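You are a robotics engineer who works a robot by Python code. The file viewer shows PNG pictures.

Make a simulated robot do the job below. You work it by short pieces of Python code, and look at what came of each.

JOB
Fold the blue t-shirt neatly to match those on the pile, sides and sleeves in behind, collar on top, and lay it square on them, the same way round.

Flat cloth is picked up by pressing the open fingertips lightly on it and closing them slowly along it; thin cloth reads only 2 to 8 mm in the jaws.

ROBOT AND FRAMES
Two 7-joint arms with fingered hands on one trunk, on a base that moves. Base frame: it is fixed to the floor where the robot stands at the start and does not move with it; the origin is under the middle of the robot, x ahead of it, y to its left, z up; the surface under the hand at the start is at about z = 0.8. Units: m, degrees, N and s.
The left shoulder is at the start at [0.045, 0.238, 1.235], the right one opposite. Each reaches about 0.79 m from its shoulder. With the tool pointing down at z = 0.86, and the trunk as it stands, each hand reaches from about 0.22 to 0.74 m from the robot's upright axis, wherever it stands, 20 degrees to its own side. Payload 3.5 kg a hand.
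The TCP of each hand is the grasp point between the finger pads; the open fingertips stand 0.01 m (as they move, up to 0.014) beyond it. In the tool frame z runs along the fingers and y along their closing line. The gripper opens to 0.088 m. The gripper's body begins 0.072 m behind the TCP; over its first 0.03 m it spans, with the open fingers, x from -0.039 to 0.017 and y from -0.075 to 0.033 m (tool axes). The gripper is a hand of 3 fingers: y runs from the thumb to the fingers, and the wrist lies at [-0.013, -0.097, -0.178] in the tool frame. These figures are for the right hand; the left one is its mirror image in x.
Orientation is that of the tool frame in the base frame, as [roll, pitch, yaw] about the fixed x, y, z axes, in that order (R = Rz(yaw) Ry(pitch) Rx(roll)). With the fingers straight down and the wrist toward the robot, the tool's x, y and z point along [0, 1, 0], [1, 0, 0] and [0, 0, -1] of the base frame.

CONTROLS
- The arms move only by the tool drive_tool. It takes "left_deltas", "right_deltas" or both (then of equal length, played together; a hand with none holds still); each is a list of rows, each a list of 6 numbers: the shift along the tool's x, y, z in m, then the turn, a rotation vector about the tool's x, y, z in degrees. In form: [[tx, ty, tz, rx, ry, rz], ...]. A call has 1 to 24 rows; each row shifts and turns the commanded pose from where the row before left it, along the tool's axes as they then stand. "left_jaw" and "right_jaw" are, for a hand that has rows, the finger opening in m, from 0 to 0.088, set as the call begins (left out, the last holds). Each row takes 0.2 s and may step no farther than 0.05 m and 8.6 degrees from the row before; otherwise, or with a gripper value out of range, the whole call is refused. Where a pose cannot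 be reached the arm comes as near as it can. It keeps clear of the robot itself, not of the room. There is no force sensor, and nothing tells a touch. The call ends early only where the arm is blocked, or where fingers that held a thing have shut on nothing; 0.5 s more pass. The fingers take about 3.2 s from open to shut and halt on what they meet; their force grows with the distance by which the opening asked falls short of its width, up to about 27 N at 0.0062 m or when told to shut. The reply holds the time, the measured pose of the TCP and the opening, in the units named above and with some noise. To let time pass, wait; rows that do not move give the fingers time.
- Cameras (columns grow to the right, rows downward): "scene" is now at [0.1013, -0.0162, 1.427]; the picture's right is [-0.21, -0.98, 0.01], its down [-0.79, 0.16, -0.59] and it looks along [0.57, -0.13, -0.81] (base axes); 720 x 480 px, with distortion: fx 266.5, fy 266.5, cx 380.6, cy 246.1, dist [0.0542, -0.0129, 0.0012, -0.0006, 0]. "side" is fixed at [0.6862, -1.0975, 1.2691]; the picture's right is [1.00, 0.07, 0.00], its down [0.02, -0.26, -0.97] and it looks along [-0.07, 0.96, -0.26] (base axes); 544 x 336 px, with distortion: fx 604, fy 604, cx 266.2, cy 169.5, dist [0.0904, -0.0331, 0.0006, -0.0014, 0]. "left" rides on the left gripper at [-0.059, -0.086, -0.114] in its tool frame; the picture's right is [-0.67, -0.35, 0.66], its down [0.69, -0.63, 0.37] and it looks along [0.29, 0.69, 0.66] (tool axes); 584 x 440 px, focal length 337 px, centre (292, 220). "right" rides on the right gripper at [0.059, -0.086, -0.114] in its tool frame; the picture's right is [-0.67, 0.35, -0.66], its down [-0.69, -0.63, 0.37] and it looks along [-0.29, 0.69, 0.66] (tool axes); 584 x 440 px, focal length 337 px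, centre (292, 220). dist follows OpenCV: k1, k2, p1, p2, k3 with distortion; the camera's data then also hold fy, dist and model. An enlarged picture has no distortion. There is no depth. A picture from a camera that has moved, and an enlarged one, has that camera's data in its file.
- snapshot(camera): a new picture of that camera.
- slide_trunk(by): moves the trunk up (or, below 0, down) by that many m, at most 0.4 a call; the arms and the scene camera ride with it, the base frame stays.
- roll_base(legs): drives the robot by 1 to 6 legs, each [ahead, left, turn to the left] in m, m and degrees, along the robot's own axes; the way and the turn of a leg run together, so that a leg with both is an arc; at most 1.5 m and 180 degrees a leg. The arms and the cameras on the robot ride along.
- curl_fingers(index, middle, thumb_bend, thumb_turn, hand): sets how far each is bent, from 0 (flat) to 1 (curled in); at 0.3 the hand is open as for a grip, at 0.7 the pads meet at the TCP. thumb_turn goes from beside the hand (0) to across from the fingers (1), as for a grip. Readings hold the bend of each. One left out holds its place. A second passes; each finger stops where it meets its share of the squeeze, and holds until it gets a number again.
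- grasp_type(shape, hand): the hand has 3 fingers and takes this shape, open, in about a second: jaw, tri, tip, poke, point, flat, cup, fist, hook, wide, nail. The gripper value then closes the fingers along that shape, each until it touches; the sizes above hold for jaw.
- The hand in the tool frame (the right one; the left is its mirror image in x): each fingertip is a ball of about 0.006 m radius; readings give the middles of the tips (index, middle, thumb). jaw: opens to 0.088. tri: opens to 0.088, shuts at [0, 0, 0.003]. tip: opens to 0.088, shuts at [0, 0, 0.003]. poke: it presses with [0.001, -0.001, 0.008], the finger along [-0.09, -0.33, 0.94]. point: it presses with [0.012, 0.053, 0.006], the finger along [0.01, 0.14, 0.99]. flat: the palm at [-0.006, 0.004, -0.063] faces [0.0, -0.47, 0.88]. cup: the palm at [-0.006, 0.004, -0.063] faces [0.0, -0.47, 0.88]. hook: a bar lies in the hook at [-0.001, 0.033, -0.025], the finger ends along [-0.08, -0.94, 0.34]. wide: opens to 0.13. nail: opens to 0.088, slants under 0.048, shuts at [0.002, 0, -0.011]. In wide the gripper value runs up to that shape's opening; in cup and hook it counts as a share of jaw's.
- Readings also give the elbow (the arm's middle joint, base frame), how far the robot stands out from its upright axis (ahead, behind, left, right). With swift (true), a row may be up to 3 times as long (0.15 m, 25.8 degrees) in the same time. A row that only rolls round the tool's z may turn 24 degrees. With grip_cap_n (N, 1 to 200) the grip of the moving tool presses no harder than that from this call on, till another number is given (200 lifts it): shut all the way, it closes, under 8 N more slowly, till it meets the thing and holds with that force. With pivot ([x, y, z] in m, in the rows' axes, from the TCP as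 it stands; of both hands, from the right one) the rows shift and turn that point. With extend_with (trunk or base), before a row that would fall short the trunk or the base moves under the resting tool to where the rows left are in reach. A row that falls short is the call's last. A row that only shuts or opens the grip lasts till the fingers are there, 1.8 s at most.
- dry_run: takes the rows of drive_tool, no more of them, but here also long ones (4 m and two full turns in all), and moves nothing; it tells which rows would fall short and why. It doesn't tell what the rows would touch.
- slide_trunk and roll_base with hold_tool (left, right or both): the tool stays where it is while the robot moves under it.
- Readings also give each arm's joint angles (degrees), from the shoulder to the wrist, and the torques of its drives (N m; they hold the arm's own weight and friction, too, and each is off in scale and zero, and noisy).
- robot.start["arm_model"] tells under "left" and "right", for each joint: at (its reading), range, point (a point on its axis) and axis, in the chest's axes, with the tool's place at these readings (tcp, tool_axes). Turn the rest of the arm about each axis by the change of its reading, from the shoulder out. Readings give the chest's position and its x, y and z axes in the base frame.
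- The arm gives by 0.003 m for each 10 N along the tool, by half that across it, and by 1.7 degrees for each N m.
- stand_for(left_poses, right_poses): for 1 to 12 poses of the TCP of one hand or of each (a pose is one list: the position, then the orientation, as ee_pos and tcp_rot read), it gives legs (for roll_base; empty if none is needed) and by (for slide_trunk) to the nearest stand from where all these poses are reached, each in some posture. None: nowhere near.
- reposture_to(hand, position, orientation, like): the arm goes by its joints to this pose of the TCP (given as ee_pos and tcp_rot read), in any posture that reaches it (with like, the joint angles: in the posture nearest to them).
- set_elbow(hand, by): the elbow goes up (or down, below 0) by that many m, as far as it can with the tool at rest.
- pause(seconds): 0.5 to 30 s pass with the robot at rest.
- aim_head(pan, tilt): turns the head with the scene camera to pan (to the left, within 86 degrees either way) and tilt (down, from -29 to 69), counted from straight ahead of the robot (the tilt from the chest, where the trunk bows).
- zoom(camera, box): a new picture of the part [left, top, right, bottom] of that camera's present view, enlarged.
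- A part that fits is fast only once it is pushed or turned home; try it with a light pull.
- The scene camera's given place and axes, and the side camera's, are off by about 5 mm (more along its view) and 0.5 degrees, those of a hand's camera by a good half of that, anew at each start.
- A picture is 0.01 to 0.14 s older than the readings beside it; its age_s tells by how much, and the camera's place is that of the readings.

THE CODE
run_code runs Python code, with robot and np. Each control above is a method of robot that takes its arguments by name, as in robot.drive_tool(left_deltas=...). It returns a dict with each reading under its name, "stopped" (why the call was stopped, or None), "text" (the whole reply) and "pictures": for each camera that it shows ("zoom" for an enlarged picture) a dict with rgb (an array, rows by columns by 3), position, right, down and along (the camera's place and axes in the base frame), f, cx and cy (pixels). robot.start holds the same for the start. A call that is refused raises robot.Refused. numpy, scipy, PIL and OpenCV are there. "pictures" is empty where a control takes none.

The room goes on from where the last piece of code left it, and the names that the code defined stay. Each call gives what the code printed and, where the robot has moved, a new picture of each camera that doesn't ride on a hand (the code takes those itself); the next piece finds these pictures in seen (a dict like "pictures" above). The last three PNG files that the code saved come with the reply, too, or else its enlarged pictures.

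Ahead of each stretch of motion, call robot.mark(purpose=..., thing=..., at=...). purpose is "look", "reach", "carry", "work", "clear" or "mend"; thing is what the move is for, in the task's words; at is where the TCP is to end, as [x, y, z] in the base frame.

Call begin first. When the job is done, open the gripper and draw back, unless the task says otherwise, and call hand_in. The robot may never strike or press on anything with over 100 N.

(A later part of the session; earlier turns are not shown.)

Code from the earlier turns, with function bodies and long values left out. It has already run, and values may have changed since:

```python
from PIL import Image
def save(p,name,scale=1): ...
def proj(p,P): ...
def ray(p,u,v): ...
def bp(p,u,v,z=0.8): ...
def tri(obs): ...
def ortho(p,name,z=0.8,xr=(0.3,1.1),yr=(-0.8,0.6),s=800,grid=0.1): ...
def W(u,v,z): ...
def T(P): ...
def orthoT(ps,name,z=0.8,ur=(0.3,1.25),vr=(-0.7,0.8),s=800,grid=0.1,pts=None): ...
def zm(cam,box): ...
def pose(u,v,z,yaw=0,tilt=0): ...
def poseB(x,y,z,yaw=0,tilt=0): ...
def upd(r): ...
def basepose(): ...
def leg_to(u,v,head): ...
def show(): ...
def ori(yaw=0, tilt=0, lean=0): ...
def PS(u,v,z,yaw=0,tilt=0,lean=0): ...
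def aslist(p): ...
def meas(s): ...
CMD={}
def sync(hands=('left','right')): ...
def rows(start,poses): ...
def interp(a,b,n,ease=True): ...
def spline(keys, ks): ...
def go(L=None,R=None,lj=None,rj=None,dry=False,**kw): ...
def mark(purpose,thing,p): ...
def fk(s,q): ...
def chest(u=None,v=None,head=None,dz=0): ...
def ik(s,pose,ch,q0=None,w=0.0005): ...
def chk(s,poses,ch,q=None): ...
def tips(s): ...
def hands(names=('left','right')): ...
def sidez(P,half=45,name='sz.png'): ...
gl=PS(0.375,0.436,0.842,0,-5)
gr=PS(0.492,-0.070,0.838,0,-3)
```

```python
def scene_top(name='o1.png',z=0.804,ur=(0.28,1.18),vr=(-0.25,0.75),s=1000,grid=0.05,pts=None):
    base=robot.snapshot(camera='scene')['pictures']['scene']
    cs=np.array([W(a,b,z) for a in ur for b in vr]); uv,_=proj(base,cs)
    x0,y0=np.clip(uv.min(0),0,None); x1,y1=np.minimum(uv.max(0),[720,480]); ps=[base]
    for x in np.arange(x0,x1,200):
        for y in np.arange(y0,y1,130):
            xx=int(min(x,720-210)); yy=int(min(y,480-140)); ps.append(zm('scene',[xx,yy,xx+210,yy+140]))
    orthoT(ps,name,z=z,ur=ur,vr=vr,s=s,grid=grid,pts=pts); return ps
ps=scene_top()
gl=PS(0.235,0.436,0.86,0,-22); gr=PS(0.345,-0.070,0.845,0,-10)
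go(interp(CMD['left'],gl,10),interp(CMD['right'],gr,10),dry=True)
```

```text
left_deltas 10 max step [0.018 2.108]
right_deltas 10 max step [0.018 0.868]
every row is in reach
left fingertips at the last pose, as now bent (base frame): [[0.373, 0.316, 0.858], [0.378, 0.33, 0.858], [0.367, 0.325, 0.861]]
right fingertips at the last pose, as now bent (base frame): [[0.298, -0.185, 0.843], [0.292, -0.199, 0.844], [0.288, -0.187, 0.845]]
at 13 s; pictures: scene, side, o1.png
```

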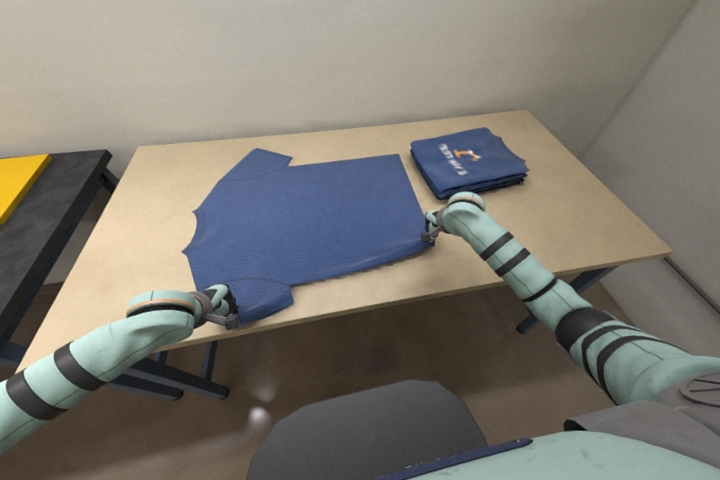

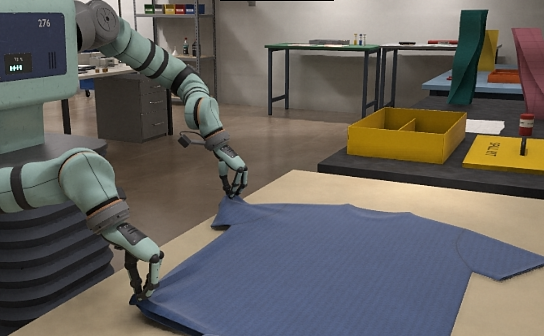

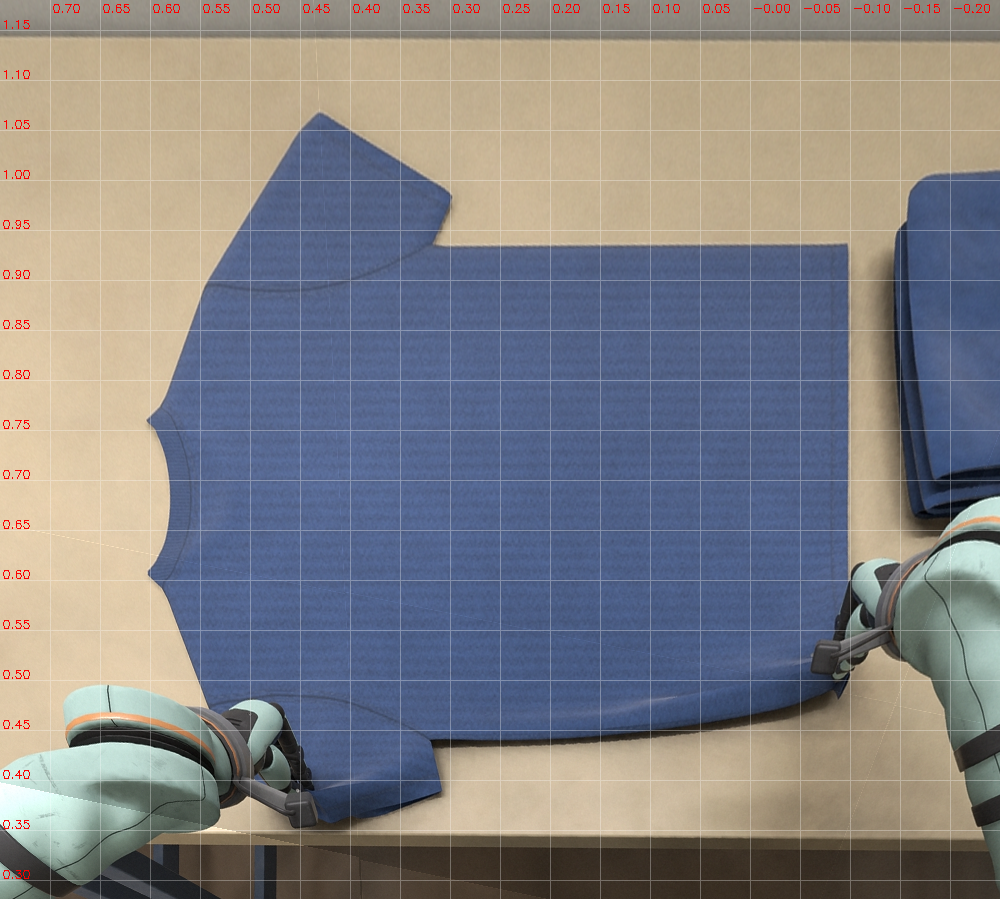

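```python
gl=PS(0.226,0.436,0.862,0,-25); gr=PS(0.340,-0.070,0.845,0,-10)
L=interp(CMD['left'],gl,11); R=interp(CMD['right'],gr,11)
d=go(L,R,dry=True)
if 'every row is in reach' in d['text']:
    mark('work','blue t-shirt, near side',gl)
    r=go(L,R); show()
    ps=scene_top(ur=(0.15,1.0))
    hl,hr=hands()
```

```text
left_deltas 11 max step [0.017 2.269]
right_deltas 11 max step [0.017 0.794]
every row is in reach
left fingertips at the last pose, as now bent (base frame): [[0.364, 0.319, 0.86], [0.37, 0.333, 0.86], [0.359, 0.328, 0.864]]
right fingertips at the last pose, as now bent (base frame): [[0.293, -0.183, 0.843], [0.287, -0.197, 0.844], [0.283, -0.185, 0.844]]
left err mm [-0.6 -1.8  1.4] deg 0.22 w 0.0
right err mm [-1.  -1.5  1. ] deg 0.25 w 0.0
t 15.7 base uv [-0.028  0.182] -21.2 chest [-0.038  0.181  1.23 ] [ 0.058 -0.022  0.998] trunk [-0.305, 0.15]
left uvz [0.2254 0.4342 0.8634] rot [-155.0, -0.2, 68.9] w 0.0 elbow [0.077 0.694 1.121]
   q [17.1, 71.2, -48.0, 138.6, 69.0, -93.5, 95.9] tau [4.53, 6.02, 2.97, 3.24, -0.07, 0.02, -0.02] tips [[-0.0054, 0.002, 0.003], [0.0094, 0.0019, 0.0027], [0.001, -0.0067, 0.003]]
right uvz [ 0.339  -0.0715  0.846 ] rot [-170.1, -0.1, 68.8] w 0.0 elbow [ 0.031 -0.225  0.977]
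   q [3.5, 35.0, -17.3, 122.8, 51.9, -101.7, 63.8] tau [7.33, 6.79, 4.87, 2.05, 0.0, 0.03, 0.15] tips [[0.0043, 0.0011, 0.0027], [-0.0103, 0.0002, 0.002], [-0.0005, -0.0077, 0.0033]]
at 17 s; pictures: scene, side, o1.png, hands.png
```

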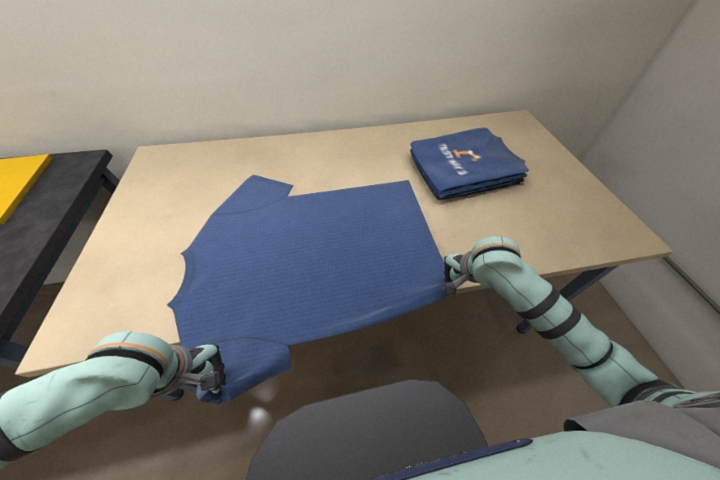

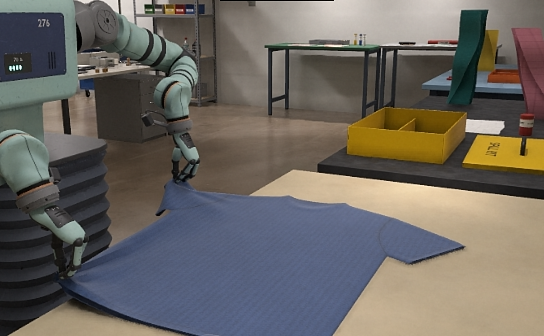

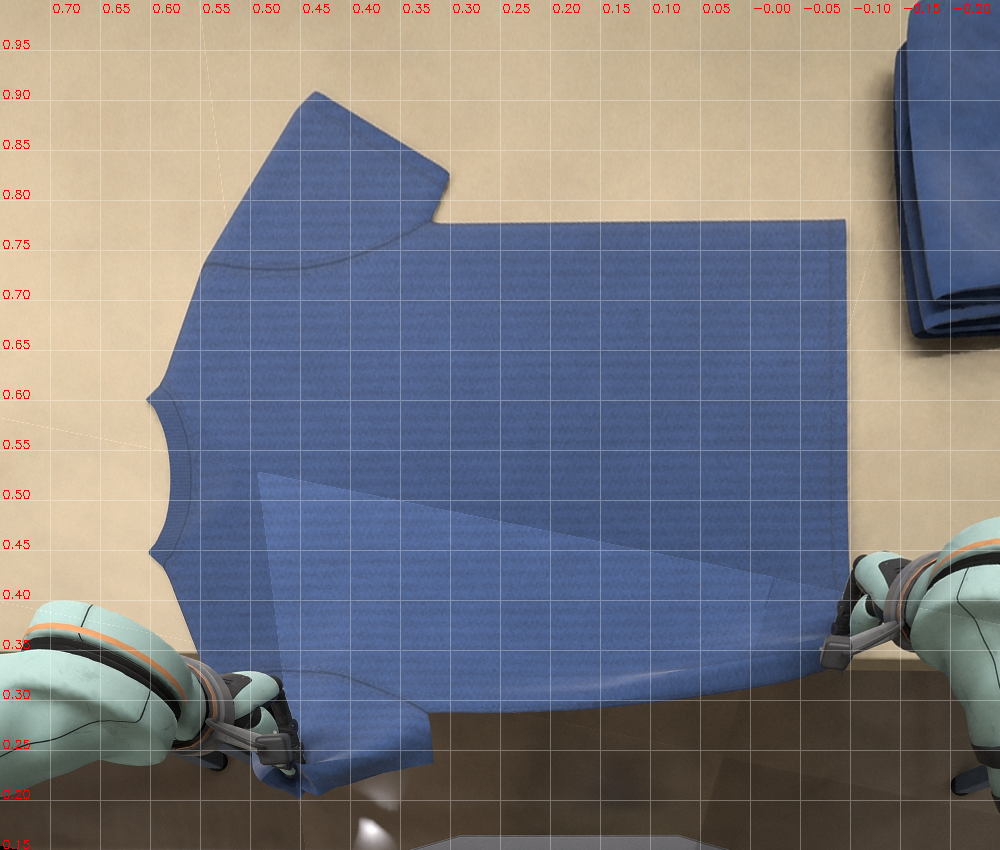

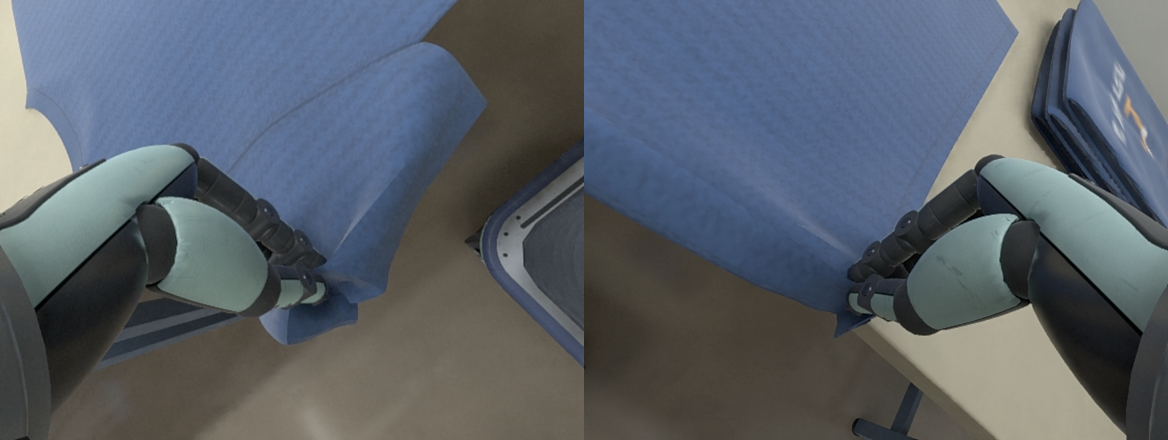

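```python
L=spline([CMD['left'],PS(0.29,0.436,0.930,0,-27),PS(0.385,0.436,0.962,0,-30),PS(0.48,0.436,0.935,0,-35)],[0,5,10,15])
R=spline([CMD['right'],PS(0.357,-0.070,0.862,0,-18),PS(0.388,-0.070,0.872,0,-28),PS(0.420,-0.070,0.862,0,-38)],[0,5,10,15])
d=go(L,R,dry=True)
if 'every row is in reach' in d['text']:
    mark('work','blue t-shirt, near side',L[-1])
    r=go(L,R); show()
    hl,hr=hands()
    sidez(W(0.42,0.15,0.85),half=140)
    save(zm('scene',[150,200,510,400]),'sc.png')
```

```text
left_deltas 15 max step [0.021 1.168]
right_deltas 15 max step [0.007 2.071]
every row is in reach
left fingertips at the last pose, as now bent (base frame): [[0.601, 0.228, 0.933], [0.606, 0.242, 0.933], [0.596, 0.238, 0.939]]
right fingertips at the last pose, as now bent (base frame): [[0.366, -0.212, 0.86], [0.361, -0.226, 0.861], [0.358, -0.214, 0.866]]
left err mm [-0.8 -1.9  2.4] deg 0.44 w 0.0
right err mm [-1.6 -1.   1.7] deg 0.28 w 0.0
t 20.2 base uv [-0.028  0.182] -21.2 chest [-0.036  0.18   1.23 ] [ 0.059 -0.023  0.998] trunk [-0.305, 0.15]
left uvz [0.4792 0.4341 0.9374] rot [-145.1, -0.3, 68.7] w 0.0 elbow [0.25  0.589 1.142]
   q [57.6, 49.0, -48.9, 78.8, 104.3, -109.7, 70.4] tau [12.59, 5.75, 4.91, 2.13, -0.11, 0.13, -0.09] tips [[-0.0054, 0.002, 0.003], [0.0094, 0.0019, 0.0027], [0.0013, -0.0071, 0.0033]]
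right uvz [ 0.4184 -0.071   0.8637] rot [-142.2, 0.0, 68.8] w 0.0 elbow [ 0.184 -0.19   1.021]
   q [33.9, 31.6, -20.4, 86.4, 88.3, -131.2, 73.8] tau [13.25, 7.4, 5.71, 1.76, 0.04, 0.1, 0.09] tips [[0.0043, 0.0011, 0.0027], [-0.0103, 0.0002, 0.002], [-0.0008, -0.0063, 0.002]]
at 21 s; pictures: scene, side, hands.png, sz.png, sc.png
```

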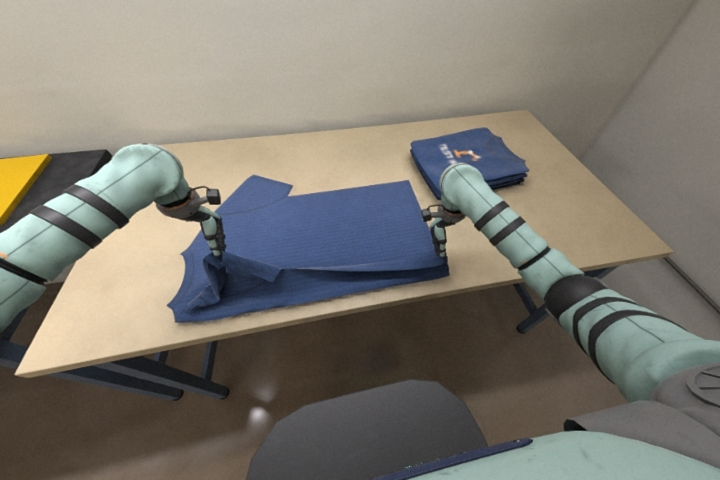

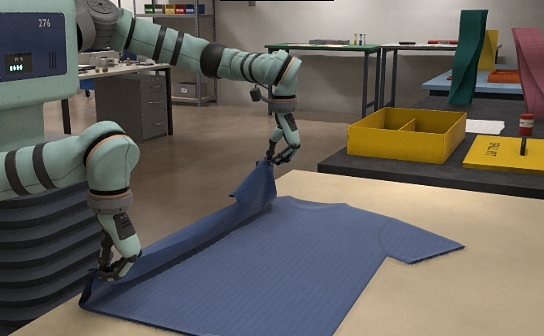

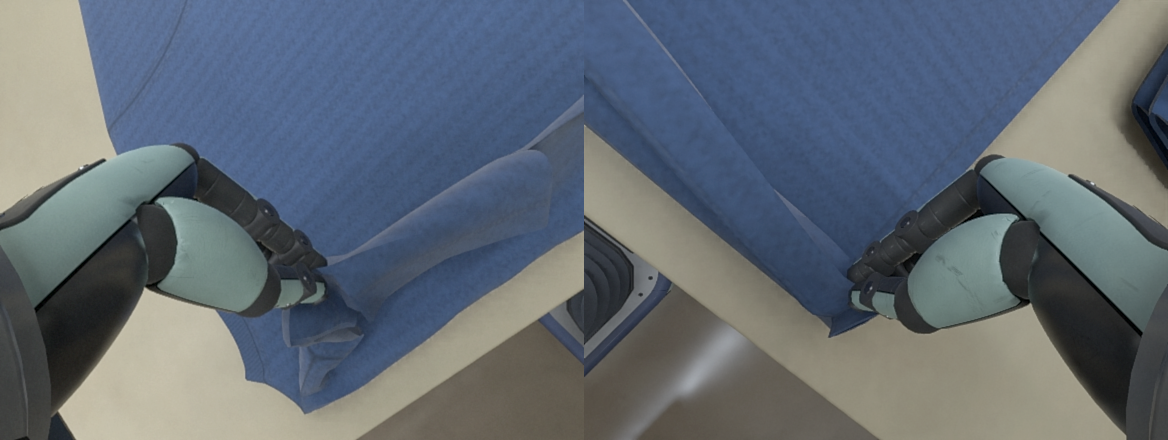

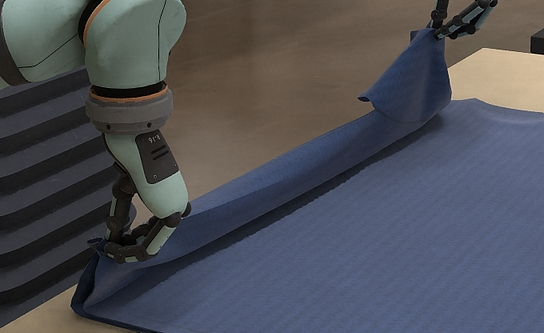

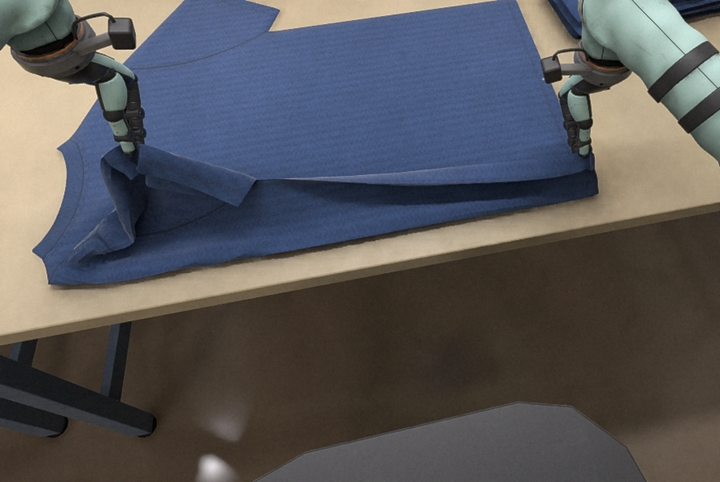

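```python
ps=scene_top(ur=(0.25,0.95))
for ub in (0.08,0.14):
  for dz in (0,):
    ch=chest(ub,0.182,-21.2,dz); print(ub,dz)
    chk('left',[CMD['left'],PS(0.53,0.436,0.89,0,-50),PS(0.555,0.436,0.845,0,-65),PS(0.61,0.436,0.86,0,-60)],ch)
    chk('right',[CMD['right'],PS(0.435,-0.07,0.855,0,-55),PS(0.445,-0.07,0.845,0,-72),PS(0.52,-0.07,0.85,0,-65)],ch)
# column front from the side camera
sn=robot.snapshot(camera='side')['pictures']['side']; save(zm('side',[0,130,200,336]),'s1.png')
```

```text
0.08 0
  left [0.48  0.436 0.935] q [  47   63  -49  108  105 -107   84] err 0.0 0.0 elbow [0.3  0.65 1.15]
  left [0.53  0.436 0.89 ] q [  54   47  -54   74  114 -116   72] err 0.0 0.0 elbow [0.35 0.58 1.12]
  left [0.555 0.436 0.845] q [  68   19  -57   11  114 -118   43] err 2.2 0.6 elbow [0.41 0.43 1.12]
  left [0.61  0.436 0.86 ] q [  71   20  -61   11  113 -110   38] err 16.4 4.7 elbow [0.41 0.43 1.14]
  right [ 0.42  -0.07   0.862] q [  19   41  -23  112   95 -134   87] err 0.0 0.0 elbow [ 0.22 -0.24  1.01]
  right [ 0.435 -0.07   0.855] q [  32   40  -32   92  114 -140   91] err 0.0 0.0 elbow [ 0.28 -0.23  1.03]
  right [ 0.445 -0.07   0.845] q [  43   35  -42   67  129 -148   90] err 0.0 0.0 elbow [ 0.32 -0.19  1.05]
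  right [ 0.52 -0.07  0.85] q [  53   28  -39   47  112 -138   70] err 0.0 0.0 elbow [ 0.37 -0.14  1.08]
0.14 0
  left [0.48  0.436 0.935] q [  42   70  -49  122  104 -104   91] err 0.0 0.0 elbow [0.33 0.68 1.16]
  left [0.53  0.436 0.89 ] q [  49   55  -55   92  115 -113   80] err 0.0 0.0 elbow [0.38 0.62 1.12]
  left [0.555 0.436 0.845] q [  54   39  -58   59  123 -123   69] err 0.0 0.0 elbow [0.42 0.55 1.1 ]
  left [0.61  0.436 0.86 ] q [  61   33  -57   43  117 -121   60] err 0.0 0.0 elbow [0.45 0.51 1.11]
  right [ 0.42  -0.07   0.862] q [  10   45  -23  124   95 -133   92] err 0.0 0.0 elbow [ 0.23 -0.26  1.01]
  right [ 0.435 -0.07   0.855] q [  24   46  -33  106  114 -138   96] err 0.0 0.0 elbow [ 0.3  -0.26  1.03]
  right [ 0.445 -0.07   0.845] q [  35   43  -44   86  131 -144   96] err 0.0 0.0 elbow [ 0.34 -0.23  1.05]
  right [ 0.52 -0.07  0.85] q [  41   36  -39   72  121 -143   87] err 0.0 0.0 elbow [ 0.38 -0.2   1.05]
at 21 s; pictures: o1.png, s1.png
```

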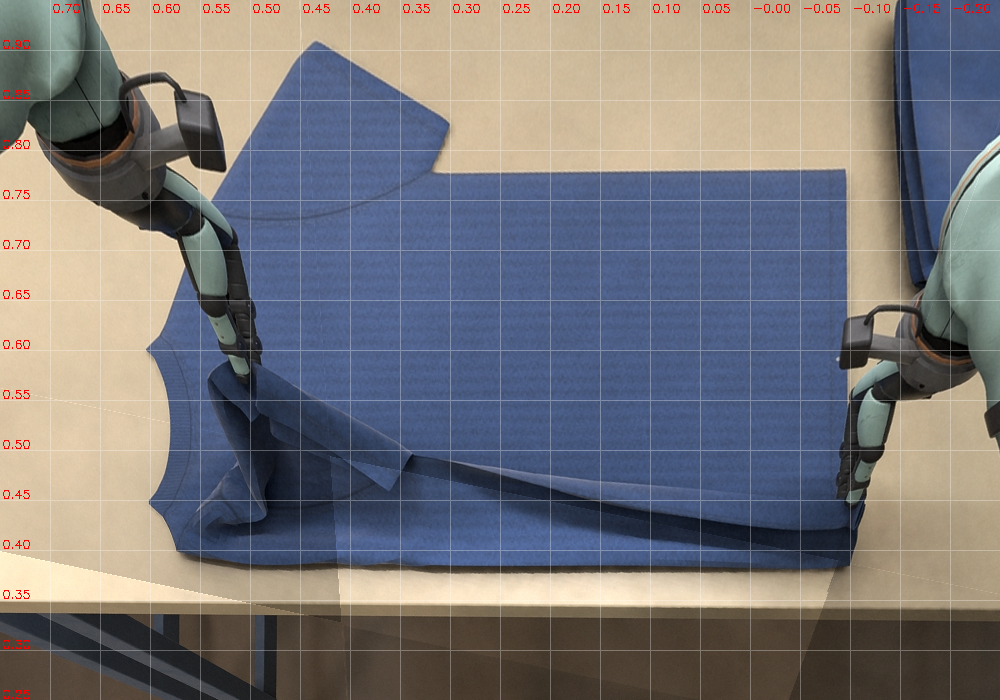

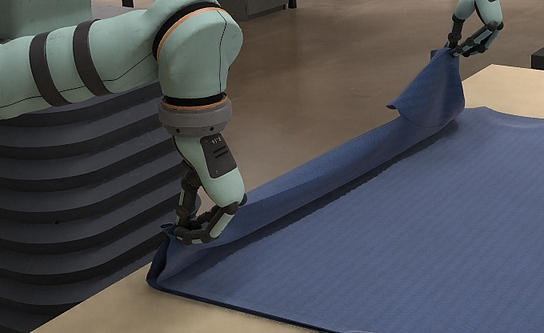

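```python
mark('work','blue t-shirt, near side',CMD['left'])
r=upd(robot.roll_base(legs=[[0.178,0.0,0.0]],hold_tool='both')); print(r['text'][:300]); show()
for s in ('left','right'): print(np.round(T(meas(s)[0]-CMD[s][0])*1000,1))
```

```text
clock: 25.1
left_ee_pos: [0.6031, 0.2332, 0.9368]
left_tcp_rot: [-145.1, -0.3, 68.7]
left_grip_width: 0.0
left_shape: jaw
left_bend: [0.7, 0.71, 0.7, 1.0]
left_fingertips: [[-0.0054, 0.002, 0.003], [0.0094, 0.0019, 0.0027], [0.0013, -0.0071, 0.0033]]
left_joint angles: [40.1, 70.4, -47.3, 125.3, 104
t 25.1 base uv [0.147 0.179] -21.2 chest [0.141 0.18  1.229] [ 0.06  -0.023  0.998] trunk [-0.304, 0.15]
left uvz [0.4795 0.4338 0.9368] rot [-145.1, -0.3, 68.7] w 0.0 elbow [0.33  0.677 1.158]
   q [40.1, 70.4, -47.3, 125.3, 104.0, -105.7, 92.7] tau [8.18, 5.77, 4.34, 2.19, 0.0, 0.02, -0.05] tips [[-0.0054, 0.002, 0.003], [0.0094, 0.0019, 0.0027], [0.0013, -0.0071, 0.0033]]
right uvz [ 0.4188 -0.0718  0.8635] rot [-141.9, 0.0, 68.8] w 0.0 elbow [ 0.231 -0.262  1.008]
   q [8.2, 44.5, -22.0, 126.6, 95.7, -135.0, 94.0] tau [6.88, 8.36, 5.39, 1.85, 0.18, 0.01, 0.15] tips [[0.0043, 0.0011, 0.0027], [-0.0104, 0.0016, 0.0015], [-0.0008, -0.0063, 0.002]]
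[-0.5 -2.2  1.8]
[-1.2 -1.8  1.5]
at 25 s; pictures: scene, side
```

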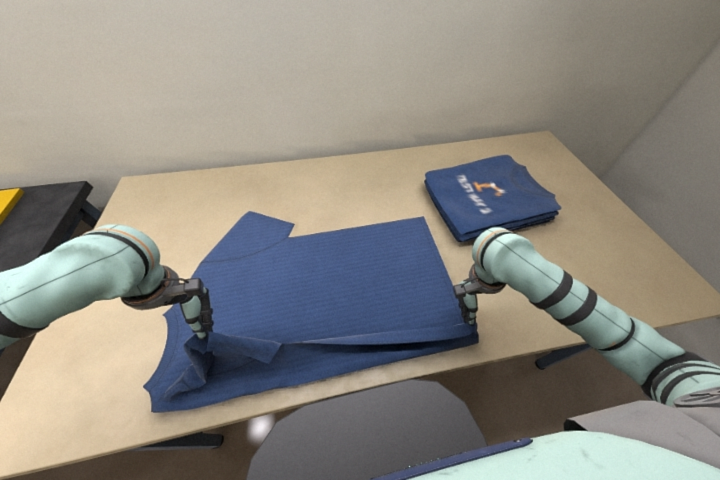

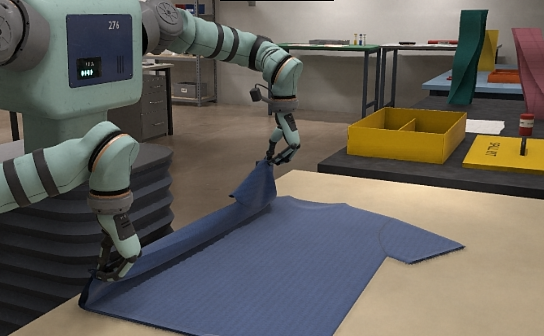

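```python
L=spline([CMD['left'],PS(0.530,0.436,0.893,0,-52),PS(0.553,0.436,0.848,0,-68)],[0,5,10])
R=spline([CMD['right'],PS(0.431,-0.070,0.855,0,-56),PS(0.438,-0.070,0.847,0,-72)],[0,5,10])
d=go(L,R,dry=True)
if 'every row is in reach' in d['text']:
    mark('work','blue t-shirt, near side',L[-1])
    r=go(L,R); show()
    hl,hr=hands()
    sidez(W(0.44,0.10,0.84),half=130)
    ps=scene_top(ur=(0.28,0.95))
```

```text
left_deltas 10 max step [0.015 3.48 ]
right_deltas 10 max step [3.000e-03 3.762e+00]
every row is in reach
left fingertips at the last pose, as now bent (base frame): [[0.667, 0.203, 0.847], [0.672, 0.217, 0.847], [0.667, 0.21, 0.854]]
right fingertips at the last pose, as now bent (base frame): [[0.381, -0.218, 0.846], [0.376, -0.232, 0.847], [0.378, -0.223, 0.853]]
left err mm [-0.7 -2.2  2. ] deg 0.33 w 0.0
right err mm [-1.3 -1.9  1.5] deg 0.37 w 0.0
t 28.1 base uv [0.147 0.179] -21.2 chest [0.141 0.18  1.229] [ 0.06  -0.023  0.998] trunk [-0.304, 0.15]
left uvz [0.5523 0.4338 0.85  ] rot [-111.9, -0.3, 68.9] w 0.0 elbow [0.429 0.556 1.103]
   q [55.0, 41.0, -62.2, 61.6, 128.3, -124.6, 72.3] tau [12.7, 4.87, 3.61, 2.14, 0.07, -0.04, -0.05] tips [[-0.0054, 0.002, 0.003], [0.0094, 0.0019, 0.0027], [0.0013, -0.0071, 0.0033]]
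right uvz [ 0.4367 -0.0719  0.8485] rot [-108.1, 0.2, 68.7] w 0.0 elbow [ 0.342 -0.248  1.05 ]
   q [32.9, 46.3, -45.1, 91.9, 131.2, -141.1, 97.8] tau [11.36, 9.04, 6.9, 1.2, 0.21, 0.1, 0.13] tips [[0.0043, 0.0011, 0.0027], [-0.0104, 0.0016, 0.0015], [-0.0003, -0.0044, 0.0017]]
at 28 s; pictures: scene, side, hands.png, sz.png, o1.png
```

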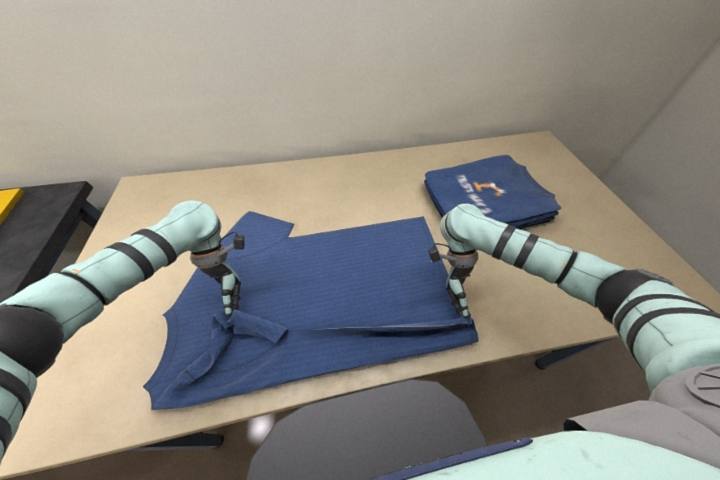

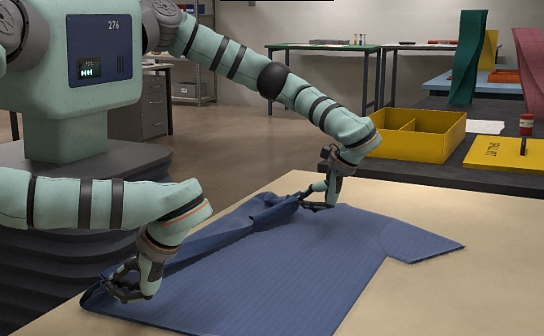

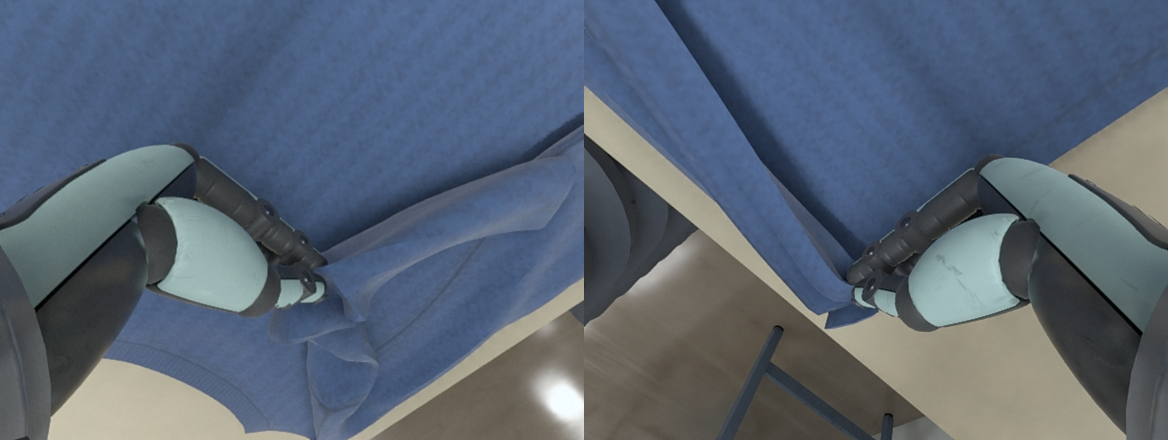

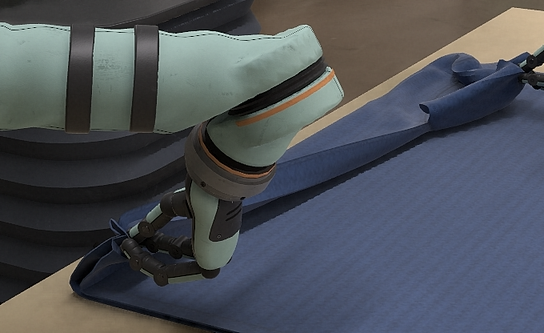

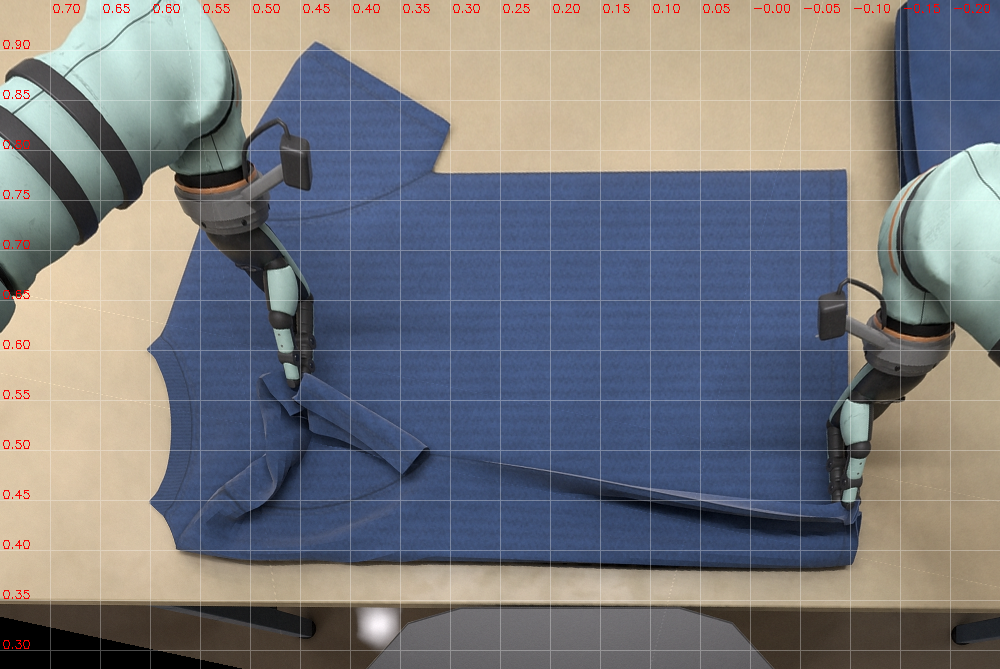

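```python
L=spline([CMD['left'],PS(0.554,0.436,0.851,0,-68),PS(0.560,0.436,0.853,0,-66),PS(0.615,0.436,0.865,0,-52),PS(0.65,0.436,0.91,0,-30)],[0,3,5,10,15])
R=spline([CMD['right'],PS(0.439,-0.070,0.850,0,-72),PS(0.445,-0.070,0.852,0,-70),PS(0.505,-0.070,0.86,0,-56),PS(0.57,-0.070,0.905,0,-30)],[0,3,5,10,15])
d=go(L,R,dry=True)
if 'every row is in reach' in d['text']:
    mark('clear','blue t-shirt, near side',L[-1])
    r=go(L,R,lj=0.03,rj=0.03); show()
    hl,hr=hands()
    sidez(W(0.44,0.10,0.84),half=130)
    ps=scene_top(ur=(0.28,0.95))
```

```text
left_deltas 15 max step [0.013 5.068]
right_deltas 15 max step [0.018 6.218]
every row is in reach
left fingertips at the last pose, as now bent (base frame): [[0.759, 0.166, 0.908], [0.764, 0.18, 0.909], [0.755, 0.175, 0.913]]
right fingertips at the last pose, as now bent (base frame): [[0.506, -0.266, 0.903], [0.501, -0.28, 0.904], [0.5, -0.27, 0.907]]
left err mm [-1.9 -2.9  2.3] deg 0.42 w 0.0307
right err mm [-1.9 -2.6  1.9] deg 0.42 w 0.0313
t 32.4 base uv [0.147 0.179] -21.2 chest [0.141 0.18  1.228] [ 0.06  -0.023  0.998] trunk [-0.304, 0.15]
left uvz [0.6481 0.4331 0.9123] rot [-150.0, -0.3, 68.7] w 0.0307 elbow [0.41  0.602 1.129]
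   q [53.1, 51.2, -49.3, 85.3, 96.3, -101.6, 70.1] tau [11.98, 5.68, 4.8, 2.04, 0.0, 0.1, -0.08] tips [[-0.0046, 0.0207, 0.0045], [0.0085, 0.0214, 0.0031], [-0.0001, -0.0217, 0.0018]]
right uvz [ 0.5681 -0.0726  0.9069] rot [-150.1, 0.1, 68.6] w 0.0313 elbow [ 0.338 -0.237  1.035]
   q [30.1, 41.4, -22.4, 105.6, 93.5, -130.0, 83.9] tau [12.19, 8.03, 6.41, 1.23, 0.1, 0.08, 0.12] tips [[0.0049, 0.0214, 0.0033], [-0.0092, 0.0211, 0.0029], [0.0004, -0.0222, 0.0012]]
at 32 s; pictures: scene, side, hands.png, sz.png, o1.png
```

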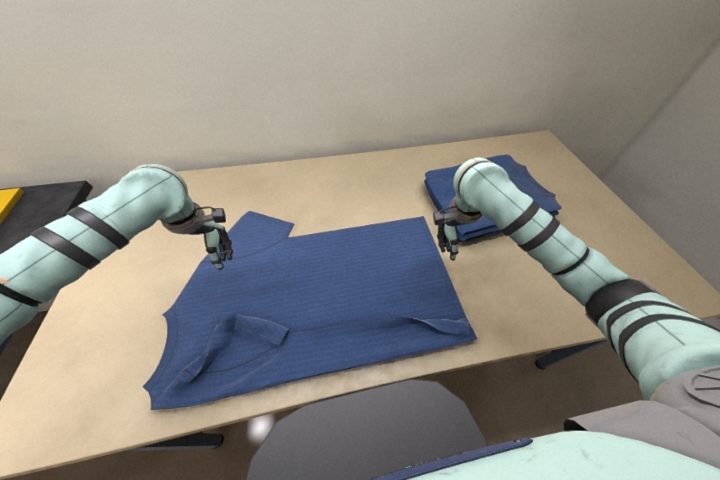

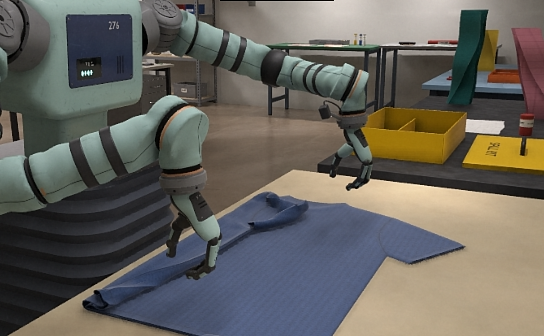

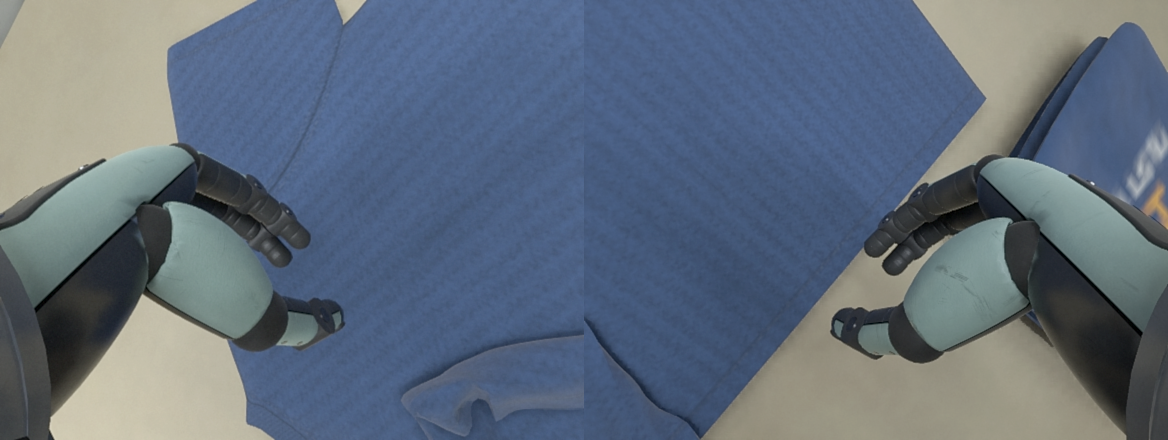

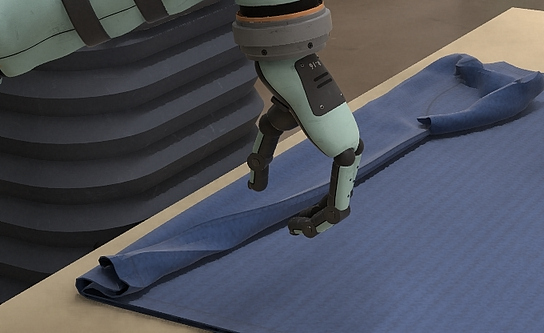

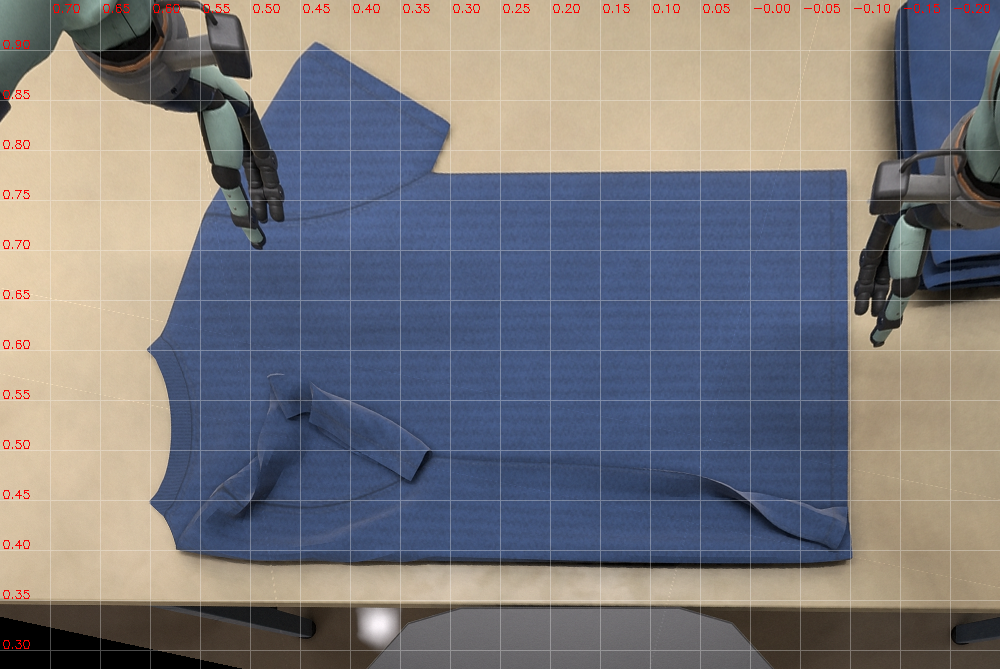

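```python
c1=zm('scene',[165,295,315,405]); save(c1,'c1.png')
c2=zm('scene',[385,295,495,365]); save(c2,'c2.png')
d1=sidez(W(0.50,0.43,0.82),half=50,name='d1.png'); d2=sidez(W(0.43,-0.05,0.82),half=50,name='d2.png')
def bright(a,g=0.7): return (255*(np.asarray(a)/255.)**g).astype(np.uint8)
Image.fromarray(bright(np.hstack([d1['rgb'],d2['rgb']]))).save('d.png')
Image.fromarray(bright(c1['rgb'])).save('c1.png'); Image.fromarray(bright(c2['rgb'])).save('c2.png')
```

```text
at 32 s; pictures: d.png, c1.png, c2.png
```

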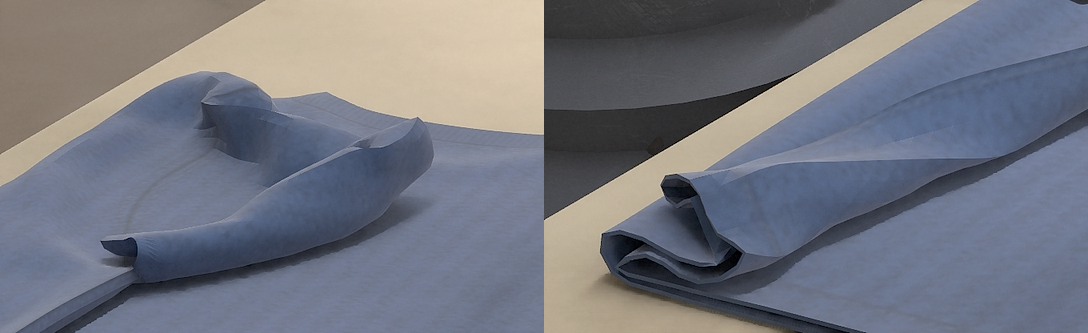

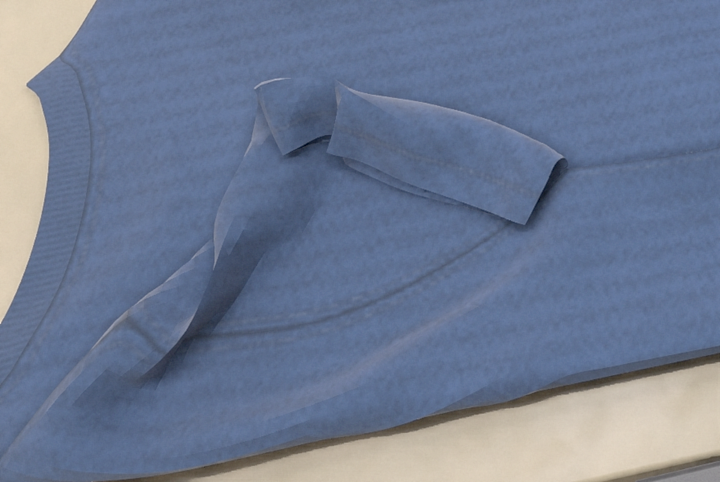

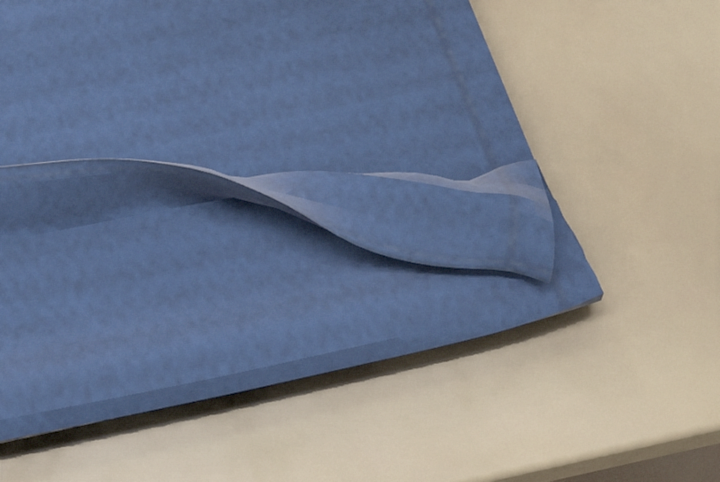

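```python
for n,obs in dict(hemcorner=[(c2,552,283),(d2,120,182)],crease=[(c2,603,298),(d2,58,245)],cuffcorner=[(c1,527,224),(d1,101,242)],bow=[(c1,256,86),(d1,418,119)],bow2=[(c1,337,82),(d1,362,142)],ridge=[(c1,180,335),(d1,203,102)]).items():
    X,res=tri(obs); print(n,np.round(T(X),4),res)
def at_tip(s,u,v,z,w,yaw=0,tilt=0,lean=0,which='thumb'):
    # pose that puts a tip ball's centre at (u,v,z) for opening w
    R=ori(yaw,tilt,lean); t=np.array([0,-(w/2+0.006),0.002]) if which=='thumb' else np.array([0.002 if s=='left' else -0.002,w/2+0.006,0.003])
    return (W(u,v,z)-R.apply(t),R)
ch=chest()
chk('right',[at_tip('right',0.385,-0.07,0.87,0.07,0,20),at_tip('right',0.39,-0.07,0.83,0.07,0,20),at_tip('right',0.52,-0.07,0.822,0.07,0,20)],ch)
```

```text
hemcorner [ 0.3956 -0.0785  0.8219] [array([-2.4, -1.7]), array([-3.7,  0.2])]
crease [ 0.3896 -0.0991  0.8097] [array([-1. , -0.7]), array([-1.9,  0.1])]
cuffcorner [0.4656 0.3353 0.8124] [array([0.4, 0.5]), array([ 0.4, -0.3])]
bow [0.5534 0.4618 0.8404] [array([2.1, 2.4]), array([ 2.8, -2.2])]
bow2 [0.5456 0.4205 0.8419] [array([3.2, 3.7]), array([ 4.7, -3.4])]
ridge [0.4411 0.4873 0.8254] [array([2.7, 3. ]), array([ 3.4, -2.2])]
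  right [ 0.423 -0.07   0.886] q [-40  -7   0 142  32 -53  -8] err 6.2 0.9 elbow [-0.   -0.01  0.99]
  right [ 0.428 -0.07   0.846] q [-39  -7  -1 135  30 -47 -11] err 0.0 0.0 elbow [-0.   -0.01  0.98]
  right [ 0.558 -0.07   0.838] q [-11  -9   7 119  24 -57  -3] err 0.0 0.0 elbow [ 0.13 -0.02  0.93]
at 32 s; pictures: none, as the robot has not moved
```

```python
w=0.08
def RT(u,v,z): return at_tip('right',u,v,z,w,15,10)
def LT(u,v,z): return at_tip('left',u,v,z,w,-15,10)
R=spline([CMD['right'],RT(0.445,0.05,0.87),RT(0.44,0.065,0.830),RT(0.447,0.04,0.820),RT(0.462,-0.01,0.820),RT(0.478,-0.06,0.820),RT(0.497,-0.10,0.821)],[0,8,11,13,17,21,24])
L=interp(CMD['left'],LT(0.46,0.45,0.875),12); L=L+[L[-1]]*12
d=go(L,R,dry=True)
if 'every row is in reach' in d['text']:
    mark('mend','blue t-shirt, curled hem corner',R[-1])
    r=go(L,R,lj=w,rj=w); show()
    hl,hr=hands()
    sidez(W(0.44,0.0,0.83),half=90)
    ps=scene_top(ur=(0.28,0.95))
```

```text
left_deltas 24 max step [0.015 4.414]
right_deltas 24 max step [0.029 8.875]
every row is in reach
left fingertips at the last pose, as now bent (base frame): [[0.639, 0.211, 0.886], [0.648, 0.222, 0.887], [0.608, 0.24, 0.881]]
right fingertips at the last pose, as now bent (base frame): [[0.492, -0.275, 0.833], [0.49, -0.29, 0.833], [0.449, -0.275, 0.826]]
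right_deltas 24 max step [0.029 8.875]
Traceback (most recent call last):
  File "code27", line 10, in <module>
    r=go(L,R,lj=w,rj=w); show()
  File "code9", line 43, in go
    r=upd(robot.drive_tool(**a,**kw))
          ~~~~~~~~~~~~~~~~^^^^^^^^^^
Refused: row 1 steps farther than a row can; nothing moved
at 32 s; pictures: scene, side
```

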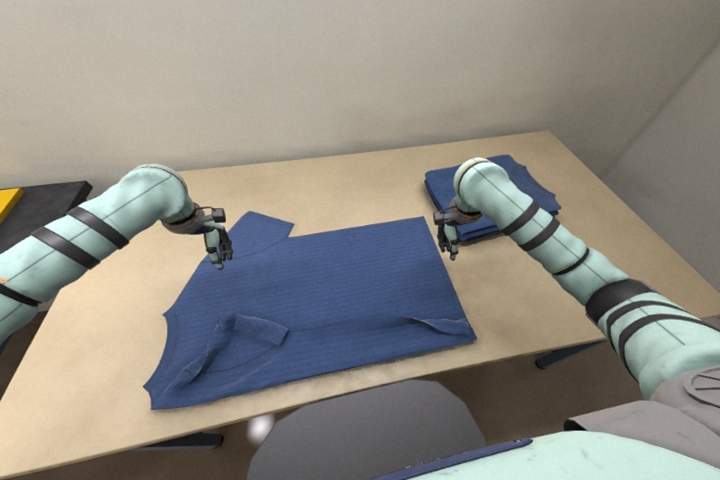

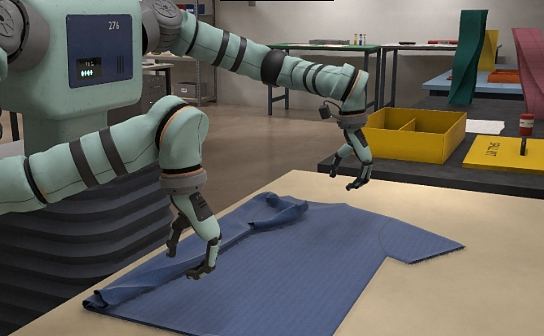

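```python
R=interp(CMD['right'],RT(0.445,0.05,0.87),8)+spline([RT(0.445,0.05,0.87),RT(0.44,0.065,0.830),RT(0.447,0.04,0.819),RT(0.462,-0.01,0.819),RT(0.478,-0.06,0.819),RT(0.497,-0.10,0.820)],[0,3,5,9,13,16])
mark('mend','blue t-shirt, curled hem corner',R[-1])
r=go(L,R,lj=w,rj=w); show()
hl,hr=hands()
sidez(W(0.44,0.0,0.83),half=90)
ps=scene_top(ur=(0.28,0.95))
```

```text
left err mm [-2.  -1.8  0.9] deg 0.3 w 0.08
right err mm [-1.8 -1.7  1.7] deg 0.3 w 0.0809
t 37.6 base uv [0.147 0.179] -21.2 chest [0.139 0.18  1.229] [ 0.058 -0.023  0.998] trunk [-0.304, 0.15]
left uvz [0.5014 0.4366 0.8859] rot [169.9, -0.2, 53.8] w 0.08 elbow [0.203 0.697 1.109]
   q [1.8, 70.2, -34.7, 134.9, 25.9, -56.7, 72.7] tau [3.26, 6.46, 3.35, 3.63, -0.26, 0.15, -0.04] tips [[-0.0047, 0.0458, 0.0035], [0.0093, 0.0453, 0.0029], [-0.0002, -0.0473, 0.0019]]
right uvz [ 0.5386 -0.09    0.8317] rot [170.1, -0.2, 83.8] w 0.0809 elbow [ 0.206 -0.314  1.064]
   q [3.9, 60.4, -34.9, 119.7, 26.2, -47.9, 59.9] tau [5.95, 9.63, 6.67, 1.87, -0.13, 0.16, 0.16] tips [[0.005, 0.0457, 0.0042], [-0.0101, 0.0461, 0.0028], [0.0002, -0.0472, 0.0026]]
at 38 s; pictures: scene, side, hands.png, sz.png, o1.png
```

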